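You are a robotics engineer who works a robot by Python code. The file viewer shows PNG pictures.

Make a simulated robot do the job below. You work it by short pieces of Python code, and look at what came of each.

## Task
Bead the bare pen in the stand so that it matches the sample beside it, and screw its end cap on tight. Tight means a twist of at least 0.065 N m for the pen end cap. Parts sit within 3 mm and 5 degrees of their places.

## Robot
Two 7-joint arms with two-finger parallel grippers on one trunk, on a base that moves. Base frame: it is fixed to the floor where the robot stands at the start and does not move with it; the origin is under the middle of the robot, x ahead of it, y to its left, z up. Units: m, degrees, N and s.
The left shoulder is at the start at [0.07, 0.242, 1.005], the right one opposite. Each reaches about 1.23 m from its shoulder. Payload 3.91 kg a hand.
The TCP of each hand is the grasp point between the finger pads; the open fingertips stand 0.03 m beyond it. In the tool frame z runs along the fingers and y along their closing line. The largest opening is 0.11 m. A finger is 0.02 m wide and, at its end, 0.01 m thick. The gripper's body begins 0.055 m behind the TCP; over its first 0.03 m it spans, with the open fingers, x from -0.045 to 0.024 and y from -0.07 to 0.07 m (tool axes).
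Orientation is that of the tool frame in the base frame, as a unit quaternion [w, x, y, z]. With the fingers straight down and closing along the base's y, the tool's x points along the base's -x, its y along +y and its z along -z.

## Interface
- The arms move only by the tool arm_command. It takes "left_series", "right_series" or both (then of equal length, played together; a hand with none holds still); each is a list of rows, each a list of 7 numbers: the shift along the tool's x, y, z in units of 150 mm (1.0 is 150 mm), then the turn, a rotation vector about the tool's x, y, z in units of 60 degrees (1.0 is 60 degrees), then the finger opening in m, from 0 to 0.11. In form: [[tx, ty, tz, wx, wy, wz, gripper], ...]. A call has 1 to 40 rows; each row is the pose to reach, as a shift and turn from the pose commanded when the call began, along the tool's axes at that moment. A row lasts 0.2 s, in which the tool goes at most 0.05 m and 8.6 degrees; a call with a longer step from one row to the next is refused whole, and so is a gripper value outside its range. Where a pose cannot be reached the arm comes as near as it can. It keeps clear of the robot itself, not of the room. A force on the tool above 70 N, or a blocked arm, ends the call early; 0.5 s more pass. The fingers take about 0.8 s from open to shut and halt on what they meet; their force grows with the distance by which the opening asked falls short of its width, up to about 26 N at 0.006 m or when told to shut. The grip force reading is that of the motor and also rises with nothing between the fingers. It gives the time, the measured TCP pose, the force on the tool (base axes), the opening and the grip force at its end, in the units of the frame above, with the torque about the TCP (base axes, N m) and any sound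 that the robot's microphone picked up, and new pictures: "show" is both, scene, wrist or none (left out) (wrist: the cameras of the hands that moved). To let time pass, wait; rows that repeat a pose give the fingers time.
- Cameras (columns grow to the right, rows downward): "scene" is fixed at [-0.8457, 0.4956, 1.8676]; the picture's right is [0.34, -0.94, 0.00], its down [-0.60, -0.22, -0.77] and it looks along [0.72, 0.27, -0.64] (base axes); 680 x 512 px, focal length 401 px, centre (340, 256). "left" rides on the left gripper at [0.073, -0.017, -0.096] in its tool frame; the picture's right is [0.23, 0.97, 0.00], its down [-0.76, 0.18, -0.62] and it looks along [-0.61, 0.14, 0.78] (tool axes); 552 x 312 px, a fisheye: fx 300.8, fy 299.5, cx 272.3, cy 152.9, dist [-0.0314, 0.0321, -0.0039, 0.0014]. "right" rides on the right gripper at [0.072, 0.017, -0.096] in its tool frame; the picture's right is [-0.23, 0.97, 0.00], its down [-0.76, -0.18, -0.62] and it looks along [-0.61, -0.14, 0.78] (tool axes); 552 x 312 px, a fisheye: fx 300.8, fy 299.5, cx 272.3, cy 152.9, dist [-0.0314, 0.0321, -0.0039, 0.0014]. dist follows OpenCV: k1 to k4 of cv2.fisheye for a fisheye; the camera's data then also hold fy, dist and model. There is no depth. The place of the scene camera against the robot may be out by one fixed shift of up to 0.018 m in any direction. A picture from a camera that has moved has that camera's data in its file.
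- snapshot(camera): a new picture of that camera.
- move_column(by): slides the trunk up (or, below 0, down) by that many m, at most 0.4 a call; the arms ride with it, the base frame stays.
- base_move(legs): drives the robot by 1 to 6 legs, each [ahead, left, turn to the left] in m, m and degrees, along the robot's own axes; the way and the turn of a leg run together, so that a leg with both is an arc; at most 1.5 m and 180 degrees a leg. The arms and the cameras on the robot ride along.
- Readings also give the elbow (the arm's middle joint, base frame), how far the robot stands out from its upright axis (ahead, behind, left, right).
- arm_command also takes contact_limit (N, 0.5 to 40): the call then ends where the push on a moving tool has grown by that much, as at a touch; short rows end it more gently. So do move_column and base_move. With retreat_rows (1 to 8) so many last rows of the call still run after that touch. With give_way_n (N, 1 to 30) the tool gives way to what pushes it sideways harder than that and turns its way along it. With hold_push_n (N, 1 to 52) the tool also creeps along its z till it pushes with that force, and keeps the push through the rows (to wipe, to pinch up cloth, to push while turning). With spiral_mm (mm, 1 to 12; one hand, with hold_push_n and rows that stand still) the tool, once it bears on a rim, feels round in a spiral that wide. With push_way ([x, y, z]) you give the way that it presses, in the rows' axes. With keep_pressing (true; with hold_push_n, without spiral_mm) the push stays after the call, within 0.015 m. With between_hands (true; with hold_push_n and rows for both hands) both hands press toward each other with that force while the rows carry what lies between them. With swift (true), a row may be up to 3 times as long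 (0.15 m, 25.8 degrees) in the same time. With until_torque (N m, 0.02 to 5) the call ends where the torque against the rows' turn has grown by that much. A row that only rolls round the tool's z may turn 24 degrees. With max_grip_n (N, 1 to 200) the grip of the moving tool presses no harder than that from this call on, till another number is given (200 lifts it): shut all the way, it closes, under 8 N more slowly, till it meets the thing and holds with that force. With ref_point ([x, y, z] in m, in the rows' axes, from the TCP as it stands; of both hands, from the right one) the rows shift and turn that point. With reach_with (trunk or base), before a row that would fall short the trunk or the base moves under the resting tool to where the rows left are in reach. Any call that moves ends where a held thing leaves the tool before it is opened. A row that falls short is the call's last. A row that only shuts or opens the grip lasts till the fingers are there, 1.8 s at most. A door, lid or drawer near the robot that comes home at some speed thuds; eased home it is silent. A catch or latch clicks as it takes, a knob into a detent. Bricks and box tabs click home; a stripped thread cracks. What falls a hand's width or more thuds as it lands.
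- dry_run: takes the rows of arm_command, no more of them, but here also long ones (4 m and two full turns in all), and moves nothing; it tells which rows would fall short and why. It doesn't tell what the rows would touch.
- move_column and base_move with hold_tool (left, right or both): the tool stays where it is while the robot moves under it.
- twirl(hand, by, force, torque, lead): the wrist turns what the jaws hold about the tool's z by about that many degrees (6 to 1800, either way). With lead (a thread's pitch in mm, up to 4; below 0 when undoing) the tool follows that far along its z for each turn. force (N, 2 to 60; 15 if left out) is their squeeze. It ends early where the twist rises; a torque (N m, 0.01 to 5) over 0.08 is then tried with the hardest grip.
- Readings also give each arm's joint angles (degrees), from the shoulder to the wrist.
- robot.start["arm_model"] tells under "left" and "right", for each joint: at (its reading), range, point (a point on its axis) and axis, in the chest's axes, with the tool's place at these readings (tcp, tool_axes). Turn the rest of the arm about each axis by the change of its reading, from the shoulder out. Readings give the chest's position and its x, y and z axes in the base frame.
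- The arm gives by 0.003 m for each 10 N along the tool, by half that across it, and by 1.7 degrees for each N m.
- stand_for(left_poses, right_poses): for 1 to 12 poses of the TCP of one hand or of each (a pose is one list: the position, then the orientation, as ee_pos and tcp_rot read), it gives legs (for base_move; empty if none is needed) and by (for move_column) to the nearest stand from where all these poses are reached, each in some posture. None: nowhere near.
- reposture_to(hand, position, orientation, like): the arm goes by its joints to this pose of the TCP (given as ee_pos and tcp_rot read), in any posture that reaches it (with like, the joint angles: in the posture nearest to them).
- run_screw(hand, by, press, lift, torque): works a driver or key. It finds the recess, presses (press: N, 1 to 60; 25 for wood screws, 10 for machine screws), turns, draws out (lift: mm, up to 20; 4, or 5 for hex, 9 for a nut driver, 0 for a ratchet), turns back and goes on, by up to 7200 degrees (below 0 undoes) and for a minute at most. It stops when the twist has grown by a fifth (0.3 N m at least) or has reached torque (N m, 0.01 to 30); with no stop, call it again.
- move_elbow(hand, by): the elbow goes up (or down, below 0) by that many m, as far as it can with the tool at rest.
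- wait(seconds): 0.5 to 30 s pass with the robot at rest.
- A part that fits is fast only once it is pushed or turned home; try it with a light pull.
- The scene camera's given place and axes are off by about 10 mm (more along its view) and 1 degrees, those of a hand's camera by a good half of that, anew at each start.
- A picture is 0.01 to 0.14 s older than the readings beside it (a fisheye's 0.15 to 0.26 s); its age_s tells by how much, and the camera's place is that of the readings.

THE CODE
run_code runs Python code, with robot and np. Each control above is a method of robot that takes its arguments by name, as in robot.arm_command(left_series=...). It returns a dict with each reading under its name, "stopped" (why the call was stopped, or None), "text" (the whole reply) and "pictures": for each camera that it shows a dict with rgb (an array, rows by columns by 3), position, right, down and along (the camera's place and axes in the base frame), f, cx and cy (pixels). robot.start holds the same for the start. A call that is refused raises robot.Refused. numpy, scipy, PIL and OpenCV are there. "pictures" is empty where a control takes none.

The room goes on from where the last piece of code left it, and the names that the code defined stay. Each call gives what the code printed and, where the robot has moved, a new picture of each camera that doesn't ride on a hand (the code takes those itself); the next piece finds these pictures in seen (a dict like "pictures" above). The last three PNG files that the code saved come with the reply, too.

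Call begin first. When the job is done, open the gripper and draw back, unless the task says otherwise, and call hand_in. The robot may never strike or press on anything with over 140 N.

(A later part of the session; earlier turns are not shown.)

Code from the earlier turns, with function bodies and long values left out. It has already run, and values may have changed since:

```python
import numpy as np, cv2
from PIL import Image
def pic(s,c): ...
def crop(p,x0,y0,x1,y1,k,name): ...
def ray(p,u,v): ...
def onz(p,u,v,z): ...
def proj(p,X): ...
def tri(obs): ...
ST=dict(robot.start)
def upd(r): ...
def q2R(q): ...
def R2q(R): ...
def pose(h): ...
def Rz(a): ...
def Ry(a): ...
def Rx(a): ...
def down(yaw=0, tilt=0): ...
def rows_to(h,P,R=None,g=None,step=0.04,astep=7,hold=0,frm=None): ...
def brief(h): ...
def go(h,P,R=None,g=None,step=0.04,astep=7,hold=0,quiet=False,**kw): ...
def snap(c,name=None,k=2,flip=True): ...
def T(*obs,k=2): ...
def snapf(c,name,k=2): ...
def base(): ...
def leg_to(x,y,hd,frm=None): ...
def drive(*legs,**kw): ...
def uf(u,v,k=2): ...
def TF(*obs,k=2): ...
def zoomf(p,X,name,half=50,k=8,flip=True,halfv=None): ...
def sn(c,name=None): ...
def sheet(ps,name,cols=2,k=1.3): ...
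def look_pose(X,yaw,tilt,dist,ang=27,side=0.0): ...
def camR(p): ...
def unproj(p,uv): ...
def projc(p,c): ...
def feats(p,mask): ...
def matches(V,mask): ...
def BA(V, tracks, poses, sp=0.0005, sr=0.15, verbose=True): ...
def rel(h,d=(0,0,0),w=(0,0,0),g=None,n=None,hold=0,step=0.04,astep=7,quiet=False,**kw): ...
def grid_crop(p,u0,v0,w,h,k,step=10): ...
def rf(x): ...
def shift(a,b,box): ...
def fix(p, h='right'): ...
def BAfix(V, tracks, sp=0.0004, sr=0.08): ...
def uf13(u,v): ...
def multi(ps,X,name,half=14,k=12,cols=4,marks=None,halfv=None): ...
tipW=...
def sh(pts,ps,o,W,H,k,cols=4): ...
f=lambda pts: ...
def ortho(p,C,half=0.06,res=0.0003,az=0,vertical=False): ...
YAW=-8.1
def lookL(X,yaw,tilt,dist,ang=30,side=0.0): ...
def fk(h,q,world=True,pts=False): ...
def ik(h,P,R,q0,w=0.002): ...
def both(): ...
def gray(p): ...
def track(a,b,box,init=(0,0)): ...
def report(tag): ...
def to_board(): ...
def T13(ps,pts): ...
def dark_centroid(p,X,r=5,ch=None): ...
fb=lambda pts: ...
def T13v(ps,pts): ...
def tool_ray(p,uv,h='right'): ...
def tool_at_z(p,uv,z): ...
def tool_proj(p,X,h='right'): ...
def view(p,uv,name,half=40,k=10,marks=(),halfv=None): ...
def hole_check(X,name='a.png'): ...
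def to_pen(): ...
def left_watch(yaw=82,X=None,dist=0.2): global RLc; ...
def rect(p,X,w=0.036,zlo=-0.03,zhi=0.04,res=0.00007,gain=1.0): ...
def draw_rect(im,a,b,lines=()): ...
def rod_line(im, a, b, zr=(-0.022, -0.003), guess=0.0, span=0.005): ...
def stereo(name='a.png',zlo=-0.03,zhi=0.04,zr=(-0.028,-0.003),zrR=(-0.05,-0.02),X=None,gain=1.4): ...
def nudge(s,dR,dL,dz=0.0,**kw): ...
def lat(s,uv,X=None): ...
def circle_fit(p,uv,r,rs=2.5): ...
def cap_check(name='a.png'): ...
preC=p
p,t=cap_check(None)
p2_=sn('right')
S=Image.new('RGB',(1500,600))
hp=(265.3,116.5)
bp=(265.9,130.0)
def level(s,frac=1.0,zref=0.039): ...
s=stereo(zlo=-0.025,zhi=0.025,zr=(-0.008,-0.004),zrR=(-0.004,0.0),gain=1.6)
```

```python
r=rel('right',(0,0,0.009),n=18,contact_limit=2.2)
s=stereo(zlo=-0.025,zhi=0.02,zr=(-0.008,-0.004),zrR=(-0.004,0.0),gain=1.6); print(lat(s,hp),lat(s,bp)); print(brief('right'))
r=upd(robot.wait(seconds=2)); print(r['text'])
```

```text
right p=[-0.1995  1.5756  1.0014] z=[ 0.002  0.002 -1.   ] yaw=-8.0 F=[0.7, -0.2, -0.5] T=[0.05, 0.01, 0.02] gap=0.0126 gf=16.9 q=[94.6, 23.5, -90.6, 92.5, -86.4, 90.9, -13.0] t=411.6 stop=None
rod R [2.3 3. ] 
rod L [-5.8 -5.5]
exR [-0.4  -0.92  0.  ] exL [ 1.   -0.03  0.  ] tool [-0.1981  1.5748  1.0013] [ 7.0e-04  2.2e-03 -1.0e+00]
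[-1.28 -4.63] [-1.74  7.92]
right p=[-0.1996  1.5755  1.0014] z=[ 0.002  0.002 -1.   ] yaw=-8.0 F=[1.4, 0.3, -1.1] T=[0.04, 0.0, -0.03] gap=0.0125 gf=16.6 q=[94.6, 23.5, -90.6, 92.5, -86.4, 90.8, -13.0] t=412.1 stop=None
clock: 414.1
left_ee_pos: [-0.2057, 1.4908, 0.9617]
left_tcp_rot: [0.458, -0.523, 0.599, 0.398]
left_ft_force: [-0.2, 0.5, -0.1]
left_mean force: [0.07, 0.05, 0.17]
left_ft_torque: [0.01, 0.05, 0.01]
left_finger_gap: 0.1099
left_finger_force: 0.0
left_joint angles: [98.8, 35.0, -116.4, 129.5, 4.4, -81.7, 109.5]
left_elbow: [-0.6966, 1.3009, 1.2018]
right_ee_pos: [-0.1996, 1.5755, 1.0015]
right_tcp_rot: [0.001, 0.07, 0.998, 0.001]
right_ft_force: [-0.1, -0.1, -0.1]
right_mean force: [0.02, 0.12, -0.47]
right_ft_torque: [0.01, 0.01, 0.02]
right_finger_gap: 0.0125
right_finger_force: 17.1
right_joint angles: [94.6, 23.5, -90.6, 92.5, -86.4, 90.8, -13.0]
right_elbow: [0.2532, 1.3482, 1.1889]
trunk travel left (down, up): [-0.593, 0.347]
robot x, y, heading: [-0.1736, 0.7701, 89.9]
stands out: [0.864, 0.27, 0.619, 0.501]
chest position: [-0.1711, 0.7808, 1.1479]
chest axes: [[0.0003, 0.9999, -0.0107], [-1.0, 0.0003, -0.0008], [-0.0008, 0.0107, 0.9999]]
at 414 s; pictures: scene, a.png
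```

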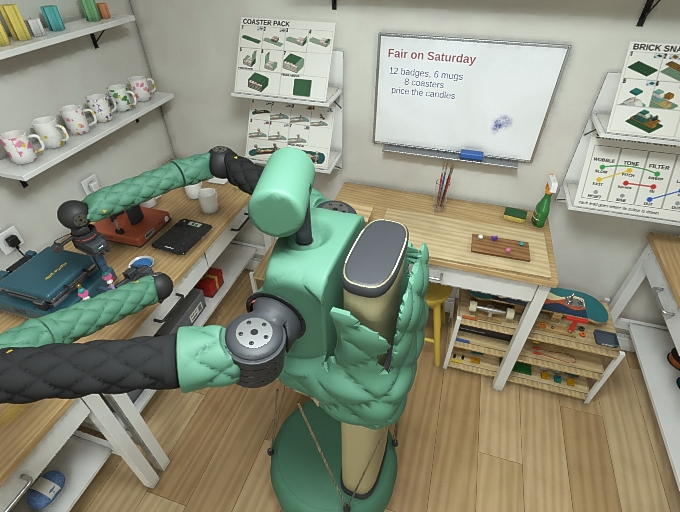

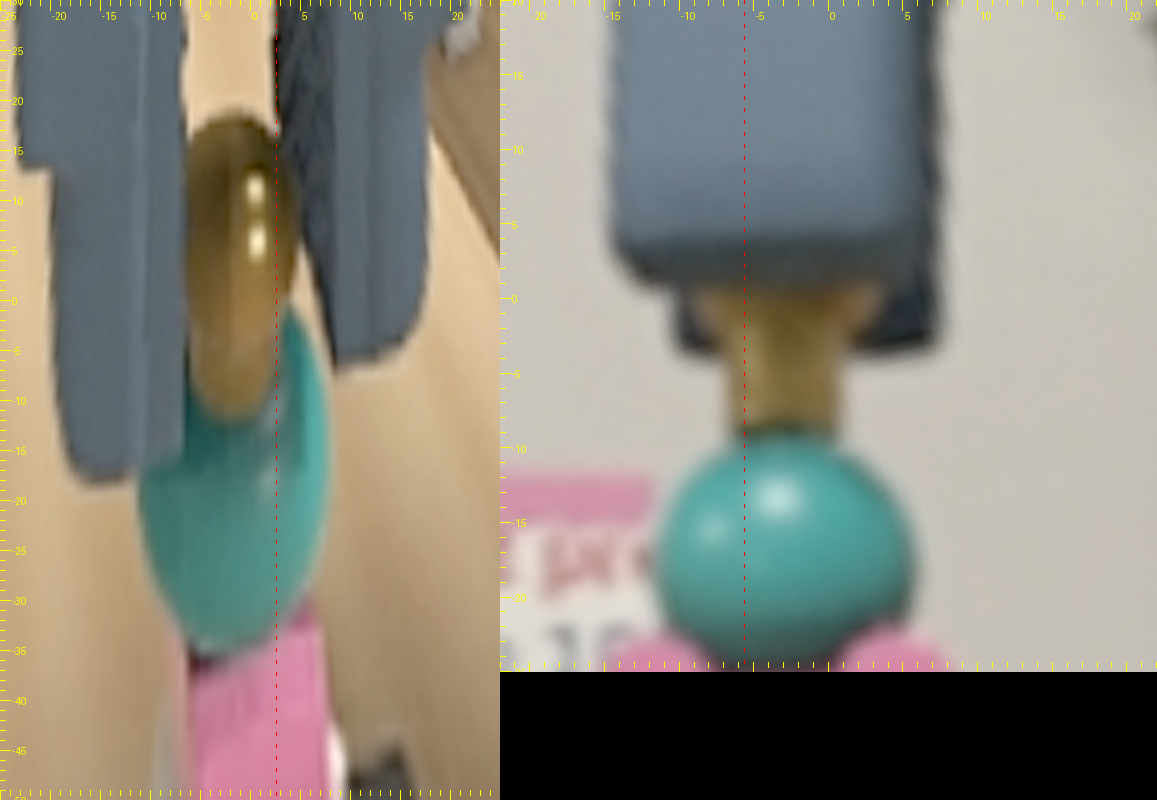

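```python
def meanF(h='right',sec=1.5):
    r=upd(robot.wait(seconds=sec)); return r[h+'_mean force']
for i in range(4):
    r=rel('right',(0,0,0.0005),n=2,contact_limit=2.2); f=meanF(); print('mean',f)
    if f[2]>0.8: break
s=stereo(zlo=-0.025,zhi=0.02,zr=(-0.008,-0.004),zrR=(-0.004,0.0),gain=1.6)
```

```text
right p=[-0.1999  1.5758  1.0012] z=[ 0.002 -0.    -1.   ] yaw=-8.0 F=[0.2, 0.6, 0.9] T=[0.01, -0.03, 0.03] gap=0.0125 gf=16.6 q=[94.6, 23.5, -90.6, 92.4, -86.4, 90.9, -13.0] t=414.8 stop=None
mean [-0.18, 0.01, 0.78]
right p=[-0.2     1.5751  1.0012] z=[ 0.     0.004 -1.   ] yaw=-8.0 F=[0.3, 0.5, 1.3] T=[0.08, -0.02, -0.02] gap=0.0125 gf=16.6 q=[94.6, 23.5, -90.6, 92.5, -86.5, 90.8, -12.9] t=417.1 stop=None
mean [0.0, 0.17, 1.69]
rod R [-2.9 -2.9] 
rod L [-6. -6.]
exR [-0.39 -0.92  0.  ] exL [ 1.   -0.03  0.  ] tool [-0.1985  1.5744  1.001 ] [-0.      0.0025 -1.    ]
at 419 s; pictures: scene, a.png
```

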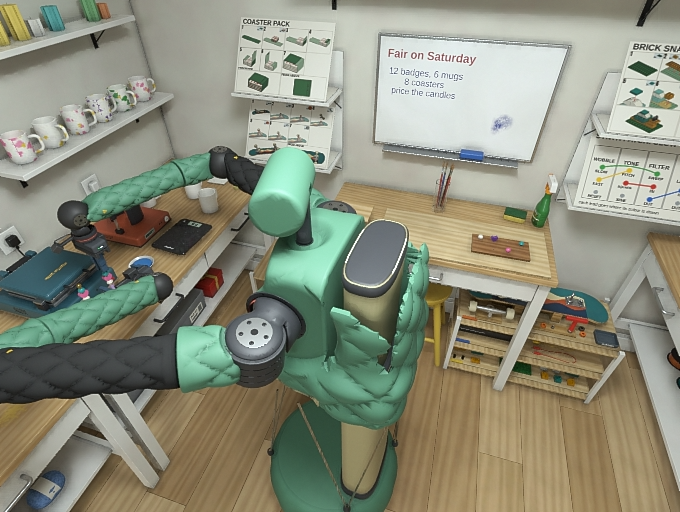

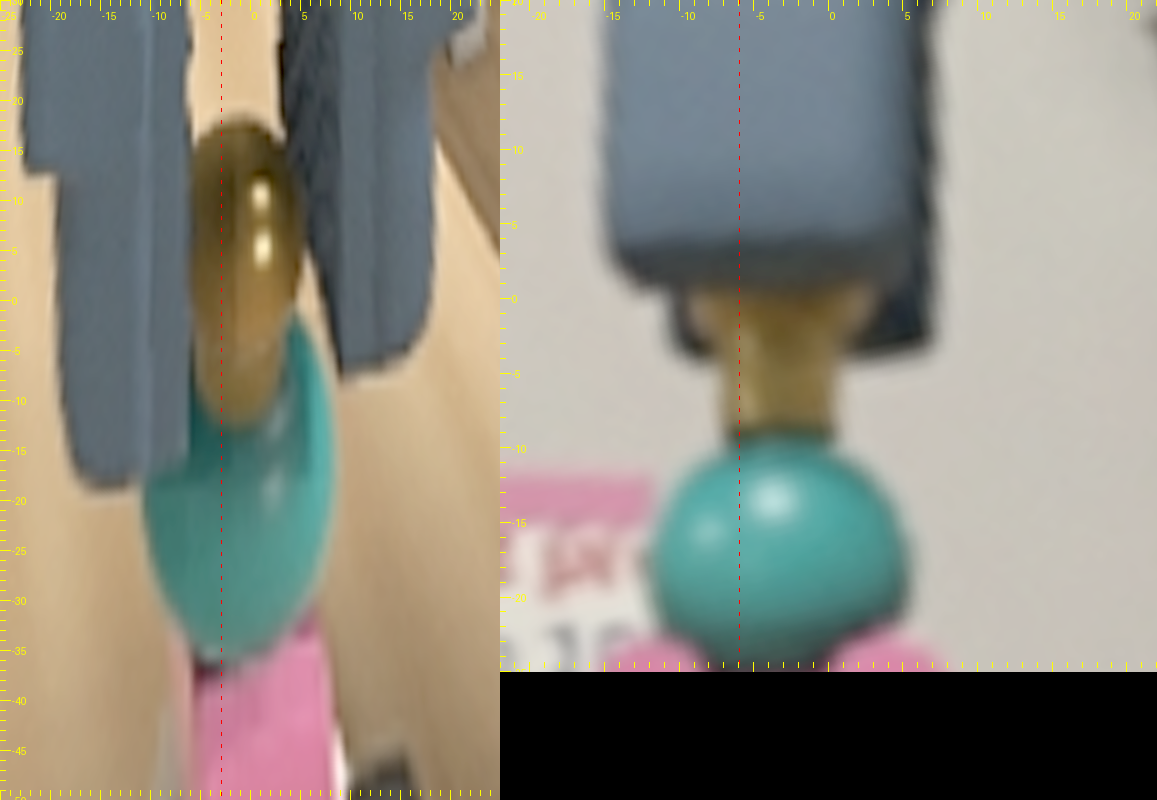

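```python
rel('right',s['r']['tool'][1].T@np.array([0.0003,-0.0008,0]))
print(meanF())
def lview(l_,zlo=-0.11,zhi=0.02,res=0.00013,w=0.05):
    im,a,b,ex=rect(l_,tipW,w=w,zlo=zlo,zhi=zhi,res=res,gain=1.4); return draw_rect(im,a,b)
LV=[]
def meanT(n=30):
    T=[];F=[]
    for i in range(n):
        r=upd(robot.wait(seconds=0.5)); T.append(r['right_ft_torque']); F.append(r['right_mean force'])
    return np.round(np.mean(T,0),3),np.round(np.std(T,0)/np.sqrt(n),3),np.round(np.mean(F,0),2)
print(meanT(12))
LV.append(snap('left'))
r=rel('right',(0,0,0.0002),w=(0,0,90),astep=7.5,until_torque=0.06)
print(r['text'])
print(meanT(12))
LV.append(snap('left'))
def lsheet(L,name='a.png',**kw):
    ims=[lview(l,**kw) for l in L]; S=Image.new('RGB',(sum(i.width for i in ims),ims[0].height)); x=0
    for i in ims: S.paste(i,(x,0)); x+=i.width
    S.save(name)
lsheet(LV,zlo=-0.08,res=0.0001)
```

```text
right p=[-0.2     1.5751  1.0012] z=[ 0.     0.002 -1.   ] yaw=-8.0 F=[0.1, 0.4, 1.7] T=[0.07, -0.03, 0.0] gap=0.0125 gf=16.5 q=[94.6, 23.5, -90.6, 92.5, -86.5, 90.8, -13.0] t=419.3 stop=None
[0.14, 0.12, 1.64]
(array([0.021, 0.005, 0.   ]), array([0.007, 0.004, 0.005]), array([0.04, 0.12, 1.86]))
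right p=[-0.198   1.5736  1.001 ] z=[-0.002 -0.004 -1.   ] yaw=-98.2 F=[0.2, -0.4, 1.1] T=[-0.01, -0.06, -0.01] gap=0.0125 gf=16.6 q=[96.5, 23.5, -92.7, 92.5, -84.4, 89.5, 77.0] t=429.7 stop=None
clock: 429.7
left_ee_pos: [-0.2056, 1.4908, 0.9618]
left_tcp_rot: [0.458, -0.523, 0.599, 0.398]
left_ft_force: [0.1, 0.0, 0.2]
left_ft_torque: [-0.04, -0.01, 0.02]
left_finger_gap: 0.1099
left_finger_force: 0.0
left_joint angles: [99.2, 35.1, -116.2, 129.6, 5.0, -81.6, 109.3]
left_elbow: [-0.6951, 1.2949, 1.1995]
right_ee_pos: [-0.198, 1.5736, 1.001]
right_tcp_rot: [0.001, 0.756, 0.655, -0.002]
right_ft_force: [0.2, -0.4, 1.1]
right_ft_torque: [-0.01, -0.06, -0.01]
right_finger_gap: 0.0125
right_finger_force: 16.6
right_joint angles: [96.5, 23.5, -92.7, 92.5, -84.4, 89.5, 77.0]
right_elbow: [0.2565, 1.3444, 1.2015]
right joints allow a turn about the tool's z of: [90.0, -240.0]
trunk travel left (down, up): [-0.593, 0.347]
robot x, y, heading: [-0.1736, 0.7701, 89.9]
stands out: [0.902, 0.27, 0.619, 0.502]
chest position: [-0.1707, 0.7806, 1.1422]
chest axes: [[0.0003, 0.9999, -0.0105], [-1.0, 0.0003, -0.0007], [-0.0007, 0.0105, 0.9999]]
(array([-0.009, -0.041,  0.012]), array([0.005, 0.008, 0.006]), array([ 0.39, -0.11,  1.81]))
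at 436 s; pictures: scene, a.png
```

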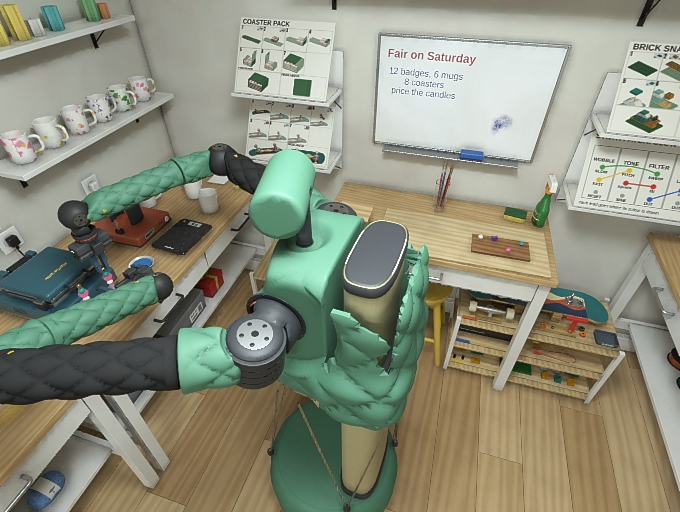

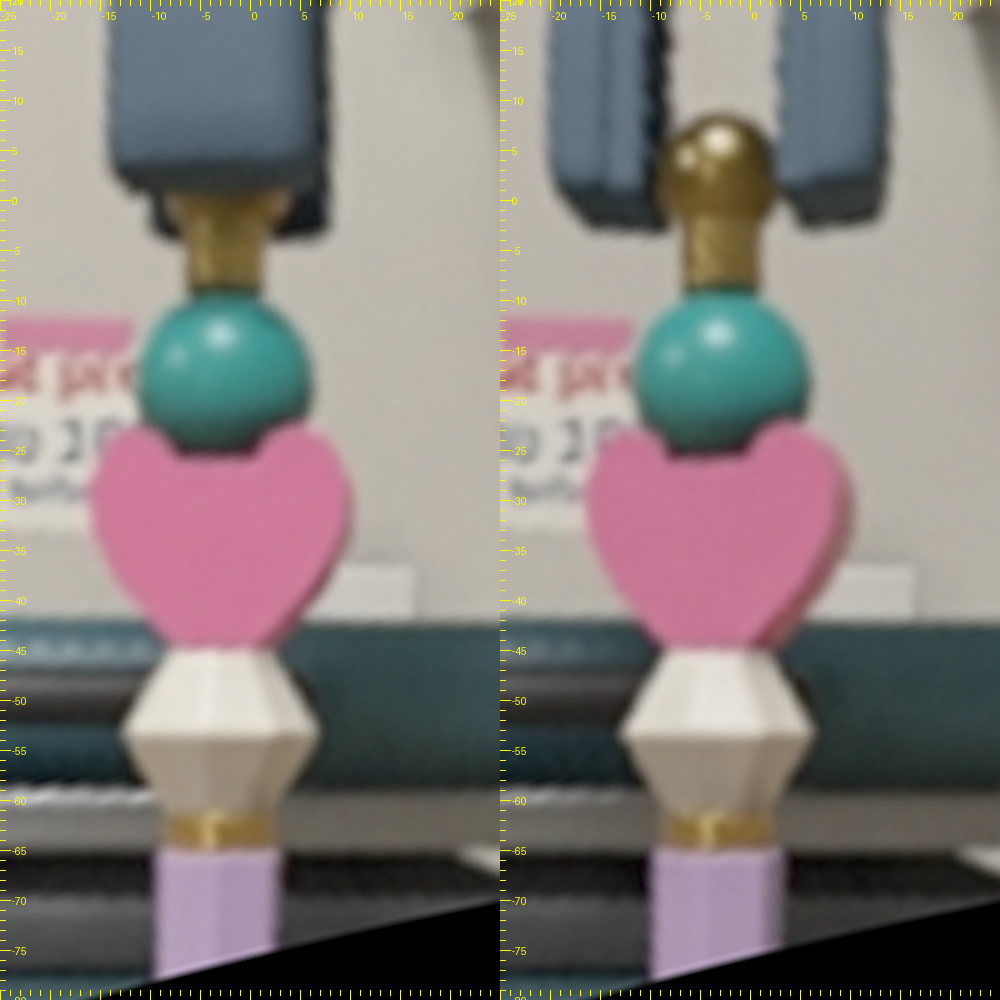

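```python
r=rel('right',(0,0,0.0001),w=(0,0,80),astep=7.5,until_torque=0.05)
print(meanT(12))
LV.append(snap('left'))
lsheet(LV,zlo=-0.08,res=0.0001)
```

```text
right p=[-0.2001  1.5733  1.0007] z=[ 0.004  0.004 -1.   ] yaw=-178.1 F=[-0.9, 1.0, 2.0] T=[0.01, 0.02, 0.05] gap=0.0125 gf=17.1 q=[98.5, 23.4, -95.2, 92.6, -83.0, 87.7, 156.7] t=438.4 stop=None
(array([0.047, 0.017, 0.016]), array([0.008, 0.007, 0.004]), array([-0.26,  0.19,  1.82]))
at 444 s; pictures: scene, a.png
```

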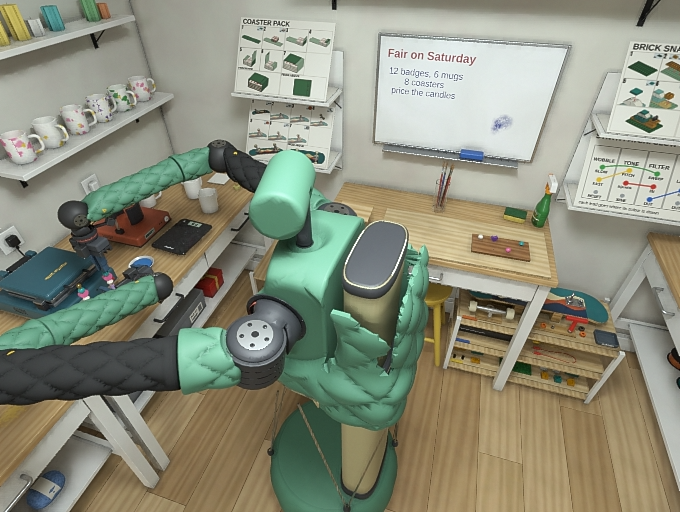

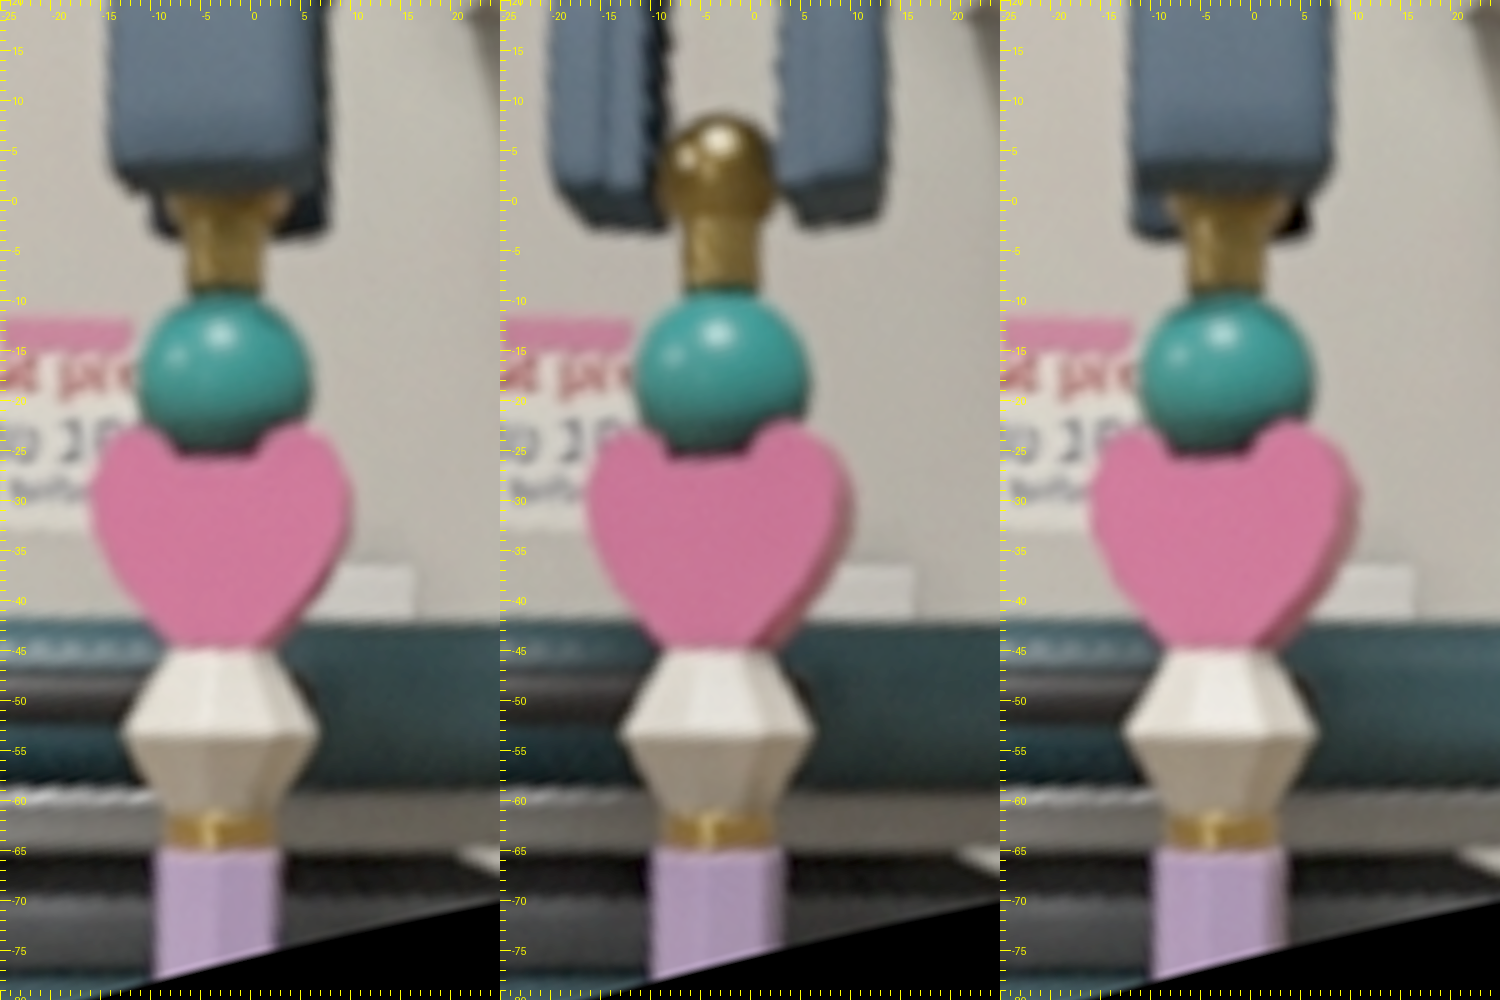

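```python
rel('right',g=0.022,hold=1)
rel('right',(0,0,0),w=(0,0,-170),astep=12)
print(meanT(6))
def capball(name='b.png'):
    p=fix(sn('right')); c,r,pts=circle_fit(p,(266,131),13.8,2.5)
    t=tool_at_z(p,c,p['tool'][0][2]-0.9745); print('ball px',np.round(c,2),round(r,2),'tool',np.round(t*1e3,2),np.round(p['tool'][0],4),np.round(p['tool'][1][:,2],4))
    view(p,(266,120),name,half=35,halfv=40,k=10,marks=[c]+list(pts)); return p,c,t
p,c,t=capball()
LV.append(snap('left')); lsheet(LV[-2:],zlo=-0.08,res=0.0001)
```

```text
right p=[-0.1997  1.5728  0.9991] z=[ 0.004 -0.002 -1.   ] yaw=-178.3 F=[0.5, 0.2, -0.6] T=[0.0, 0.0, -0.04] gap=0.0218 gf=0.1 q=[98.5, 23.3, -95.3, 92.5, -82.9, 87.8, 157.0] t=445.4 stop=None
right p=[-0.1984  1.5735  0.9993] z=[ 0.006  0.004 -1.   ] yaw=-8.0 F=[0.3, -0.4, 0.5] T=[0.01, 0.02, 0.01] gap=0.0218 gf=0.0 q=[94.3, 23.6, -90.3, 92.8, -86.8, 91.0, -12.8] t=448.9 stop=None
(array([-0.013, -0.015, -0.013]), array([0.01 , 0.008, 0.005]), array([ 0.01, -0.07,  0.06]))
ball px [266.08 130.68] 14.12 tool [-0.24 -0.21 26.12] [-0.1976  1.5726  1.0006] [ 0.0041  0.0032 -1.    ]
at 452 s; pictures: scene, b.png, a.png
```

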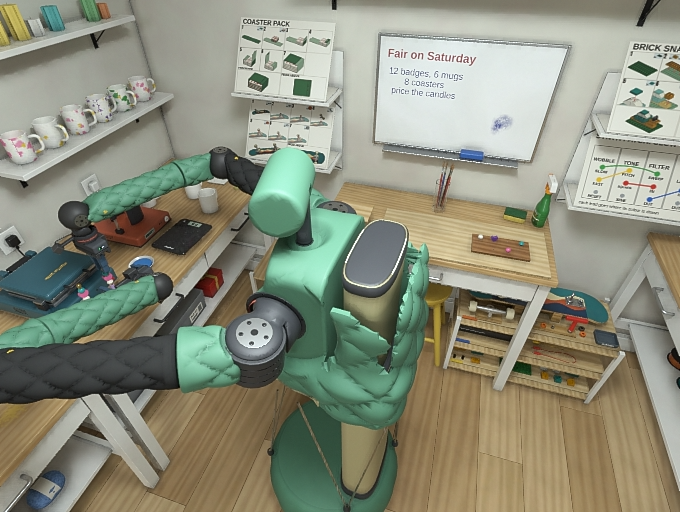

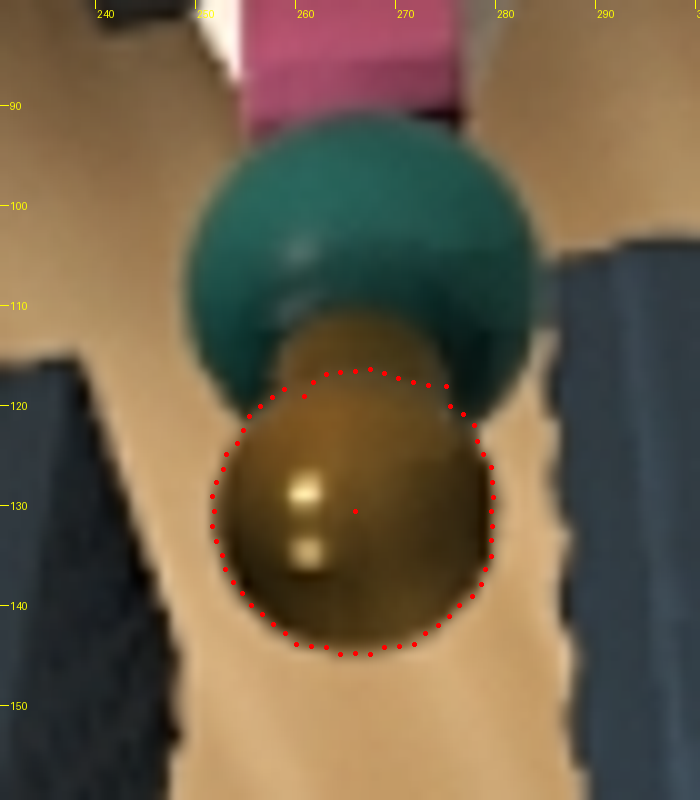

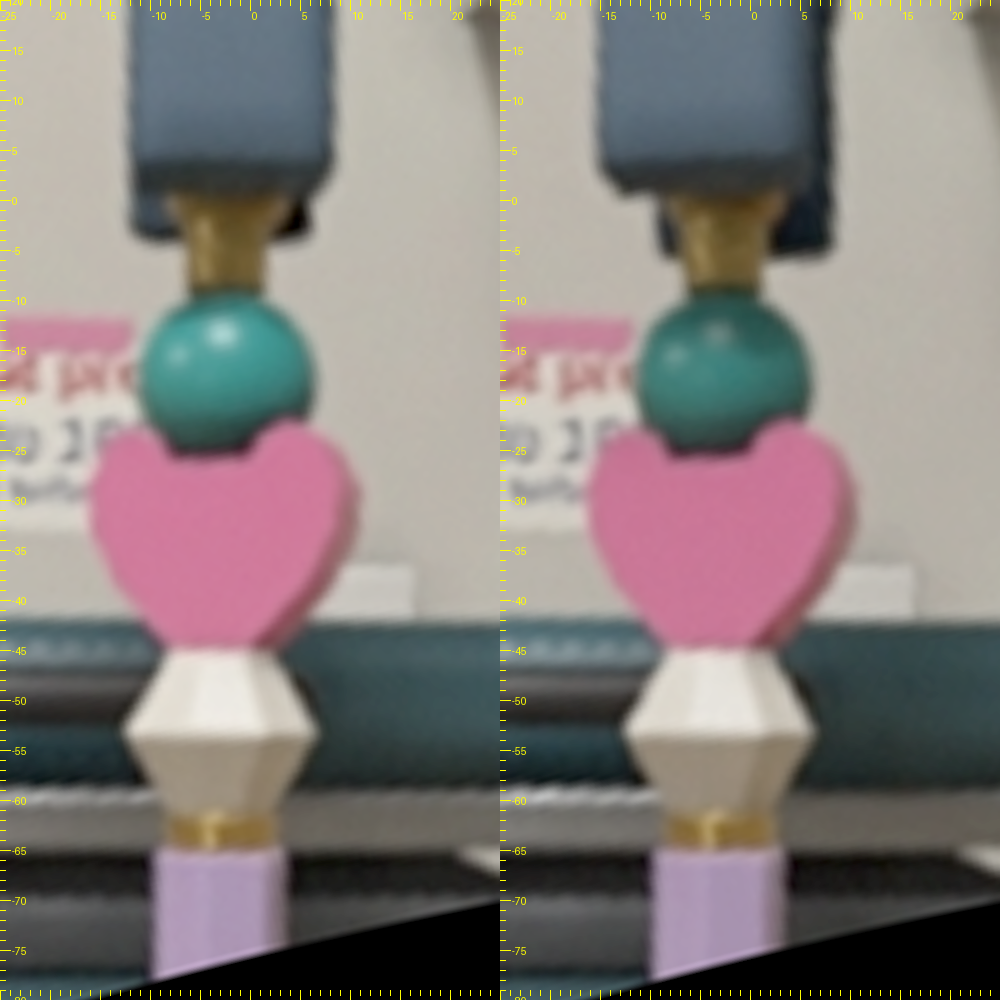

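```python
print('zero',meanT(30))
rel('right',g=0.0,hold=4,max_grip_n=6)
rel('right',g=0.0,hold=3,max_grip_n=200)
print('gripped',meanT(12))
turned=170
for i in range(6):
    y0=ST['right_joint angles'][6]
    r=rel('right',(0,0,0.0001),w=(0,0,28),astep=4,until_torque=0.035)
    turned+=ST['right_joint angles'][6]-y0
    m=meanT(14); print('turned',round(turned),m)
    if m[0][2]>0.035: break
LV.append(snap('left')); lsheet(LV[-2:],zlo=-0.08,res=0.0001)
```

```text
zero (array([-0.004, -0.001, -0.004]), array([0.003, 0.003, 0.004]), array([-0.01,  0.01, -0.08]))
right p=[-0.1989  1.5733  0.9999] z=[ 0.006 -0.002 -1.   ] yaw=-8.3 F=[-0.4, -0.2, -0.4] T=[0.01, 0.01, -0.01] gap=0.013 gf=6.2 q=[94.4, 23.5, -90.4, 92.6, -86.7, 91.2, -12.5] t=469.7 stop=None
right p=[-0.1984  1.5733  0.9998] z=[ 0.002 -0.002 -1.   ] yaw=-8.4 F=[-0.9, -0.5, 0.0] T=[0.01, 0.02, 0.03] gap=0.0121 gf=20.6 q=[94.3, 23.6, -90.2, 92.6, -86.5, 91.2, -12.7] t=470.6 stop=None
gripped (array([-0.01 , -0.004,  0.002]), array([0.005, 0.003, 0.006]), array([-0.11, -0.09,  0.  ]))
right p=[-0.1977  1.5743  1.0003] z=[ 0.002 -0.001 -1.   ] yaw=-36.4 F=[0.1, -0.9, 0.6] T=[-0.15, 0.04, 0.03] gap=0.0122 gf=21.2 q=[94.4, 23.6, -90.4, 92.5, -86.4, 91.0, 15.2] t=478.6 stop=None
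turned 198 (array([ 0.02 , -0.002,  0.015]), array([0.007, 0.005, 0.006]), array([-0.25, -0.07, -0.02]))
right p=[-0.1984  1.573   1.    ] z=[ 0.002  0.003 -1.   ] yaw=-63.8 F=[-0.1, 0.1, 1.9] T=[0.07, -0.02, 0.02] gap=0.0122 gf=21.5 q=[94.7, 23.5, -90.8, 92.7, -86.5, 90.8, 43.0] t=487.5 stop=None
turned 226 (array([ 0.006, -0.019,  0.013]), array([0.005, 0.006, 0.004]), array([0.03, 0.19, 0.5 ]))
right p=[-0.1983  1.5736  0.9998] z=[ 0.006 -0.003 -1.   ] yaw=-91.9 F=[0.4, 0.4, 0.6] T=[0.01, -0.01, 0.0] gap=0.0122 gf=21.9 q=[94.5, 23.5, -91.2, 92.6, -86.4, 90.4, 71.0] t=496.3 stop=None
turned 254 (array([-0.006, -0.021,  0.014]), array([0.006, 0.009, 0.005]), array([ 0.1 , -0.19, -0.02]))
right p=[-0.1986  1.5732  1.0001] z=[ 0.003 -0.001 -1.   ] yaw=-120.2 F=[0.8, -0.1, -0.8] T=[-0.04, -0.09, -0.01] gap=0.0122 gf=21.1 q=[94.7, 23.5, -91.4, 92.6, -86.2, 90.2, 99.2] t=505.3 stop=None
turned 282 (array([-0.024, -0.049,  0.009]), array([0.008, 0.008, 0.005]), array([ 0.34, -0.02,  0.02]))
right p=[-0.1985  1.5731  0.9998] z=[ 0.001  0.002 -1.   ] yaw=-148.3 F=[0.7, 0.9, 1.3] T=[-0.03, -0.09, 0.01] gap=0.0121 gf=21.0 q=[94.9, 23.5, -91.7, 92.7, -86.2, 89.9, 127.3] t=514.7 stop=None
turned 310 (array([-0.015, -0.001,  0.008]), array([0.007, 0.006, 0.004]), array([ 0.08, -0.08,  1.2 ]))
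right p=[-0.1988  1.5732  0.9993] z=[ 0.002 -0.002 -1.   ] yaw=-176.1 F=[0.2, -1.0, 2.2] T=[-0.06, 0.0, 0.01] gap=0.0122 gf=21.4 q=[94.8, 23.5, -92.4, 92.6, -86.1, 89.2, 155.0] t=523.7 stop=None
turned 338 (array([-0.041,  0.014,  0.005]), array([0.006, 0.005, 0.004]), array([-0.21, -0.45,  1.8 ]))
at 531 s; pictures: scene, a.png
```

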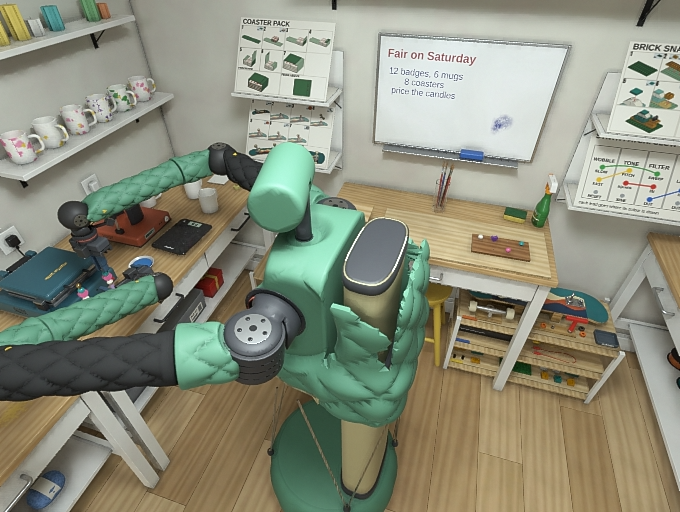

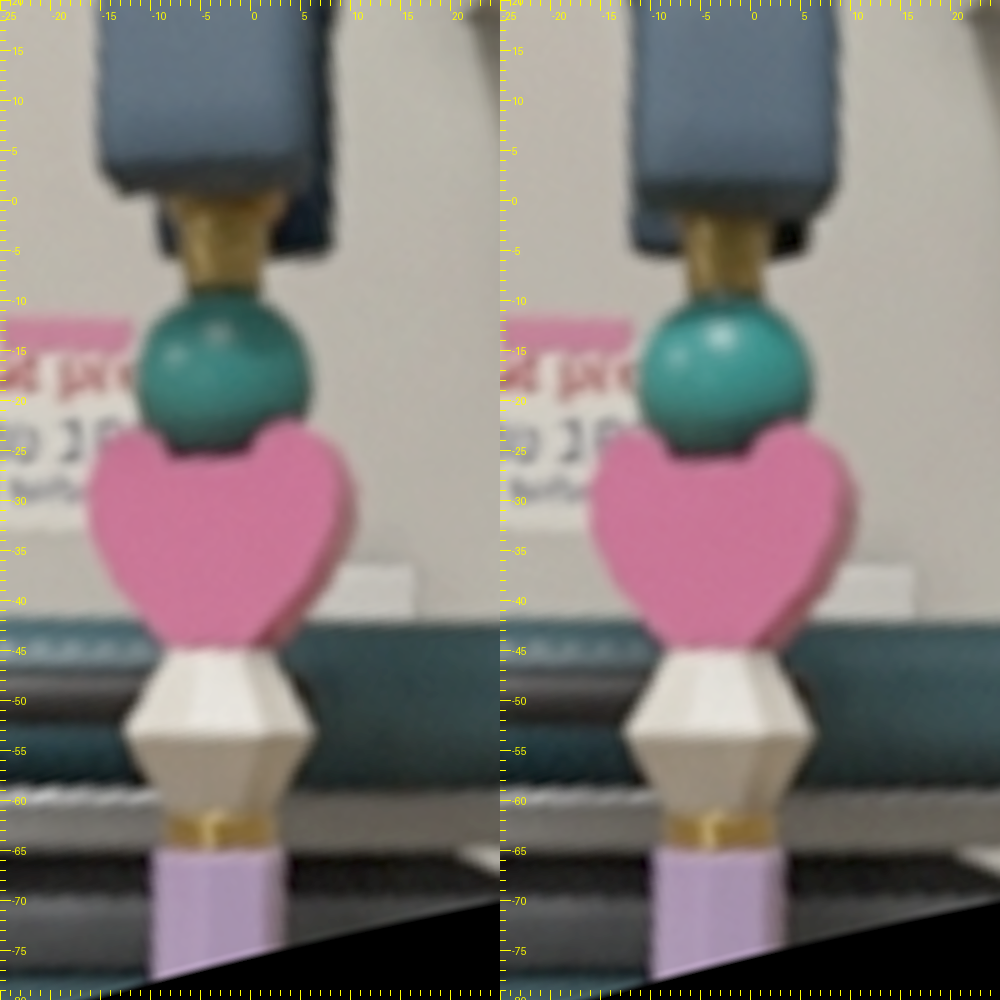

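```python
def regrip():
    rel('right',g=0.022,hold=1,quiet=True)
    a=ST['right_joint angles'][6]+13
    rel('right',(0,0,0),w=(0,0,-a),astep=12,quiet=True)
    p,c,t=capball()
    if abs(t[0])>0.0006 or abs(t[1])>0.0005 or abs(t[2]-0.026)>0.0012:
        rel('right',(0.7*t[0],0.7*t[1],0.7*(t[2]-0.026)),quiet=True); p,c,t=capball()
    rel('right',g=0.0,hold=4,max_grip_n=6,quiet=True)
    rel('right',g=0.0,hold=3,max_grip_n=200)
def stroke():
    global turned
    for i in range(6):
        y0=ST['right_joint angles'][6]
        r=rel('right',(0,0,0.00005),w=(0,0,28),astep=4,until_torque=0.035,quiet=True)
        turned+=ST['right_joint angles'][6]-y0
        m=meanT(12); print('turned',round(turned),m,r['stopped'],ST['right_ee_pos'])
        if m[0][2]>0.035 or r['stopped']: return True
    return False
regrip(); hit=stroke()
LV.append(snap('left')); lsheet(LV[-2:],zlo=-0.08,res=0.0001)
```

```text
ball px [267.89 133.01] 14.05 tool [-0.75  0.58 24.6 ] [-0.1992  1.5729  0.9991] [ 2.5e-03  4.0e-04 -1.0e+00]
ball px [266.25 131.8 ] 14.15 tool [-0.44 -0.17 25.43] [-0.1981  1.5738  0.9999] [ 0.0023  0.0016 -1.    ]
right p=[-0.1999  1.5738  1.0006] z=[ 0.004 -0.    -1.   ] yaw=-8.0 F=[0.0, -0.2, 1.0] T=[-0.01, -0.03, -0.03] gap=0.0123 gf=26.0 q=[92.2, 23.5, -89.3, 92.6, -88.6, 91.6, -12.8] t=539.0 stop=None
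turned 366 (array([ 0.008, -0.005,  0.015]), array([0.004, 0.004, 0.006]), array([ 0.03, -0.26,  1.77])) None [-0.1982, 1.5745, 0.9993]
turned 394 (array([-0.008, -0.022,  0.008]), array([0.007, 0.005, 0.006]), array([ 0.01, -0.06,  1.65])) None [-0.1983, 1.5739, 0.9997]
turned 422 (array([0.005, 0.002, 0.017]), array([0.005, 0.005, 0.006]), array([ 0.02, -0.26,  1.55])) None [-0.1983, 1.5751, 1.0003]
turned 450 (array([-0.02 , -0.04 ,  0.016]), array([0.006, 0.006, 0.004]), array([ 0.13, -0.18,  1.77])) None [-0.1978, 1.573, 1.0003]
turned 478 (array([0.054, 0.025, 0.016]), array([0.007, 0.006, 0.005]), array([-0.26,  0.23,  1.64])) None [-0.1991, 1.5736, 1.0006]
turned 506 (array([-0.038,  0.   ,  0.006]), array([0.006, 0.008, 0.005]), array([-0.31, -0.32,  1.96])) None [-0.1984, 1.573, 1.0001]
at 586 s; pictures: scene, b.png, a.png
```

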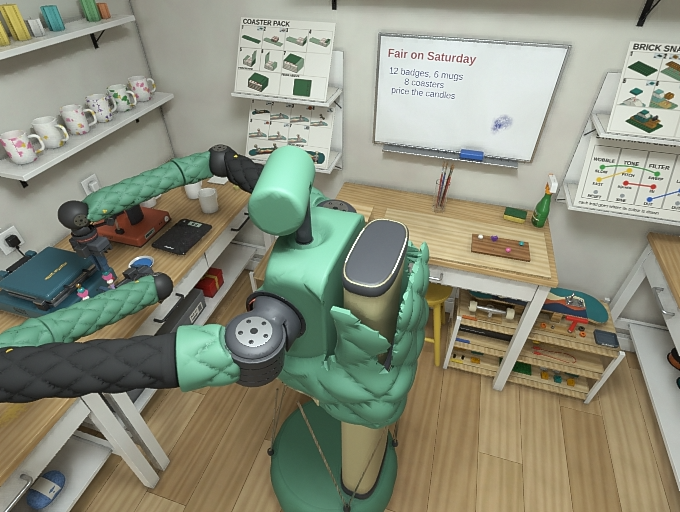

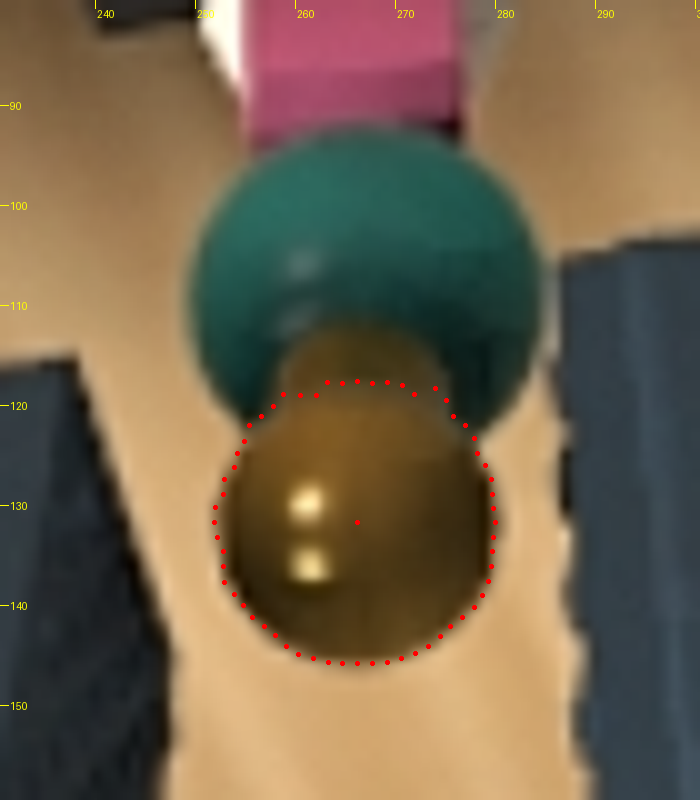

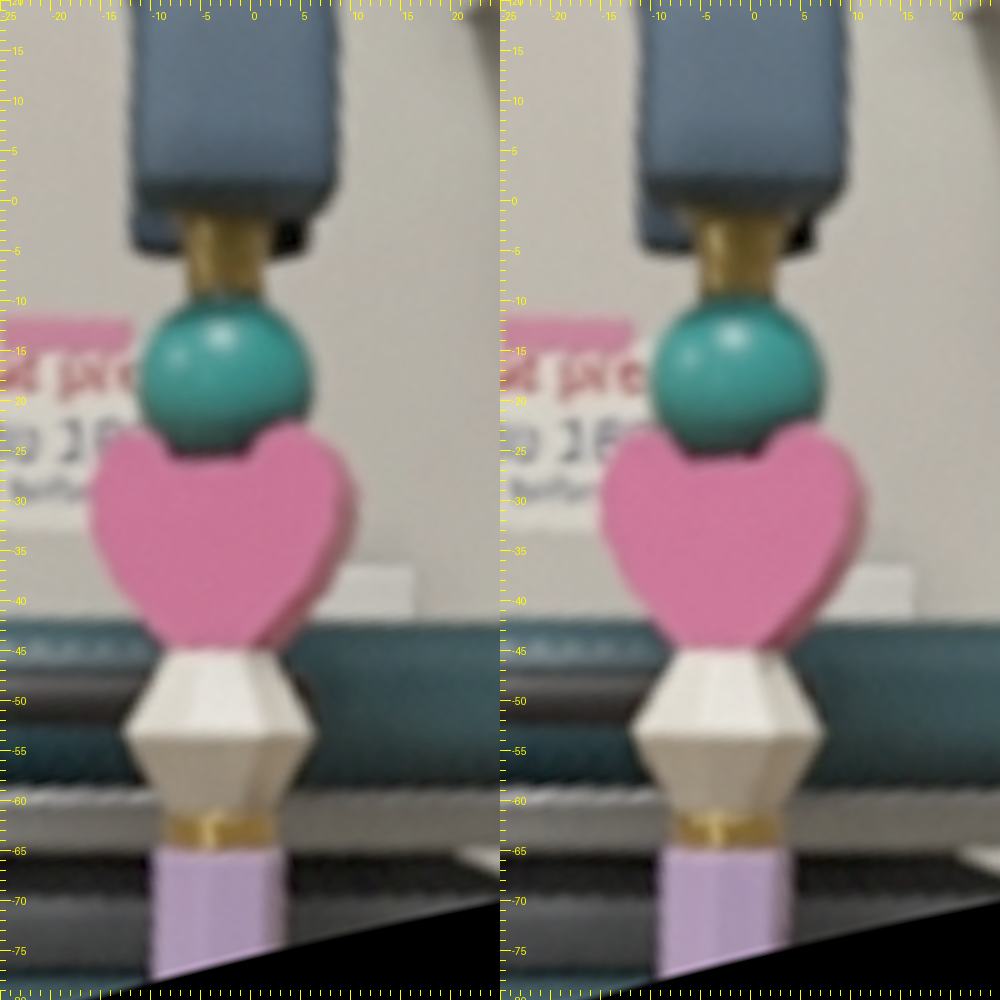

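```python
regrip(); LV.append(snap('left')); hit=stroke()
LV.append(snap('left')); lsheet([LV[3],LV[-2],LV[-1]],zlo=-0.03,zhi=0.012,res=0.00006,w=0.03)
```

```text
ball px [267.13 132.82] 14.09 tool [-0.54  0.26 24.56] [-0.1987  1.5733  0.9991] [ 0.002   0.0023 -1.    ]
ball px [264.96 130.32] 13.97 tool [ 0.   -0.72 26.25] [-0.1961  1.5751  1.0007] [ 0.002  0.003 -1.   ]
right p=[-0.1983  1.5742  1.0009] z=[ 0.006 -0.    -1.   ] yaw=-8.3 F=[1.0, 0.1, -0.1] T=[0.05, 0.01, 0.03] gap=0.0125 gf=26.1 q=[91.9, 23.5, -88.4, 92.6, -88.8, 92.4, -12.8] t=594.7 stop=None
turned 534 (array([ 0.056, -0.018,  0.012]), array([0.007, 0.006, 0.009]), array([0.03, 0.37, 1.11])) None [-0.1986, 1.5737, 0.9998]
turned 562 (array([-0.034,  0.045,  0.017]), array([0.004, 0.008, 0.006]), array([-0.48, -0.27,  1.13])) None [-0.1961, 1.5736, 1.0005]
turned 590 (array([ 0.004, -0.02 ,  0.013]), array([0.009, 0.011, 0.006]), array([-0.04, -0.11, -0.17])) None [-0.198, 1.5744, 1.0003]
turned 617 (array([-0.039, -0.054,  0.026]), array([0.006, 0.007, 0.005]), array([ 0.23, -0.36,  0.56])) None [-0.1968, 1.5743, 0.9999]
turned 646 (array([-0.019, -0.025,  0.008]), array([0.005, 0.005, 0.004]), array([-0.03, -0.09,  0.15])) None [-0.1969, 1.573, 0.9996]
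turned 673 (array([-0.002, -0.006, -0.003]), array([0.007, 0.007, 0.006]), array([-0.18,  0.  , -0.3 ])) None [-0.1972, 1.5744, 0.9997]
at 643 s; pictures: scene, b.png, a.png
```

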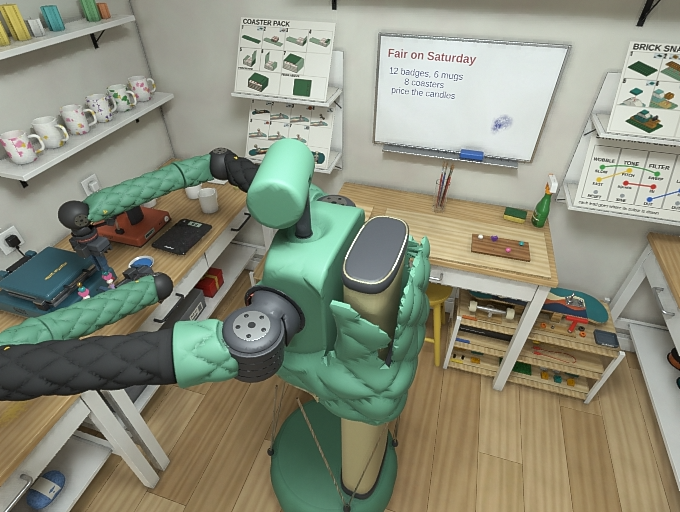

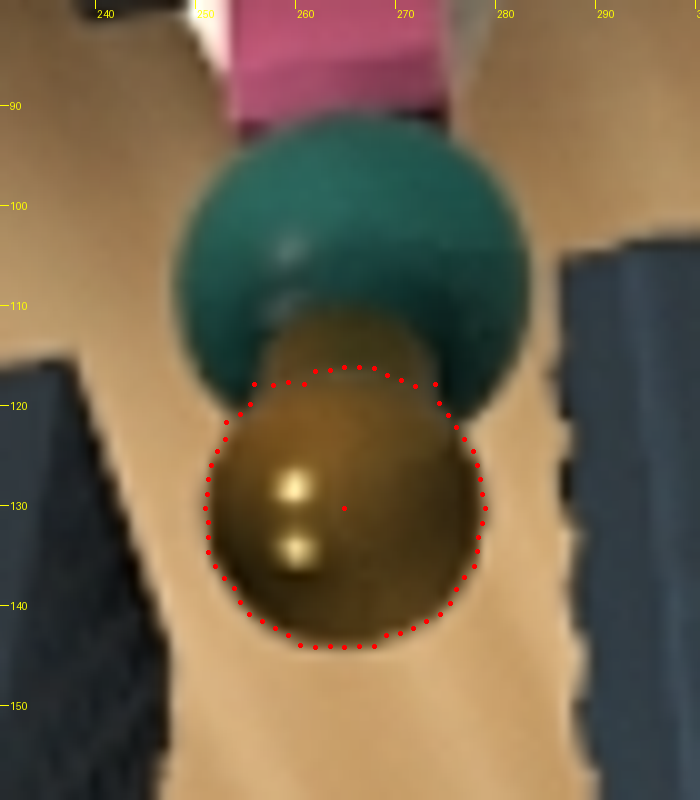

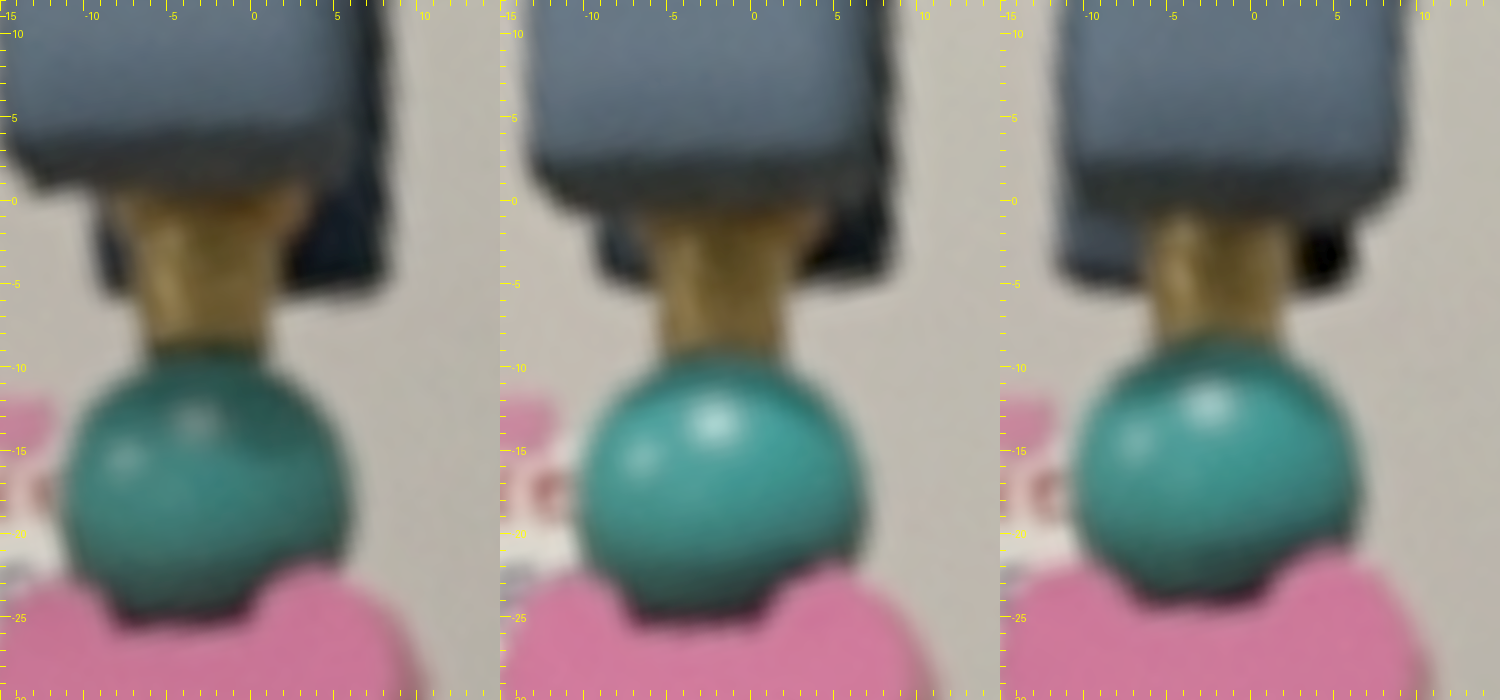

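```python
lsheet([LV[3],LV[-2],LV[-1]],zlo=-0.08,zhi=0.012,res=0.0001,w=0.05)
print(meanT(20)); print(ST['text'][-600:])
```

```text
(array([-0.001,  0.001, -0.008]), array([0.004, 0.003, 0.005]), array([-0.03, -0.03, -0.38]))
pos: [-0.1972, 1.5744, 0.9997]
right_tcp_rot: [-0.001, 0.999, 0.035, 0.0]
right_ft_force: [-0.8, -0.3, -1.1]
right_mean force: [-0.36, -0.05, -0.41]
right_ft_torque: [0.0, 0.01, 0.0]
right_finger_gap: 0.0125
right_finger_force: 25.9
right_joint angles: [91.2, 23.7, -88.4, 92.8, -89.6, 91.7, 155.1]
right_elbow: [0.2561, 1.348, 1.1803]
trunk travel left (down, up): [-0.613, 0.327]
robot x, y, heading: [-0.1736, 0.7701, 89.9]
stands out: [0.863, 0.27, 0.617, 0.503]
chest position: [-0.1706, 0.7818, 1.1695]
chest axes: [[0.0003, 0.9999, -0.0107], [-1.0, 0.0003, -0.0008], [-0.0008, 0.0107, 0.9999]]
at 653 s; pictures: scene, a.png
```

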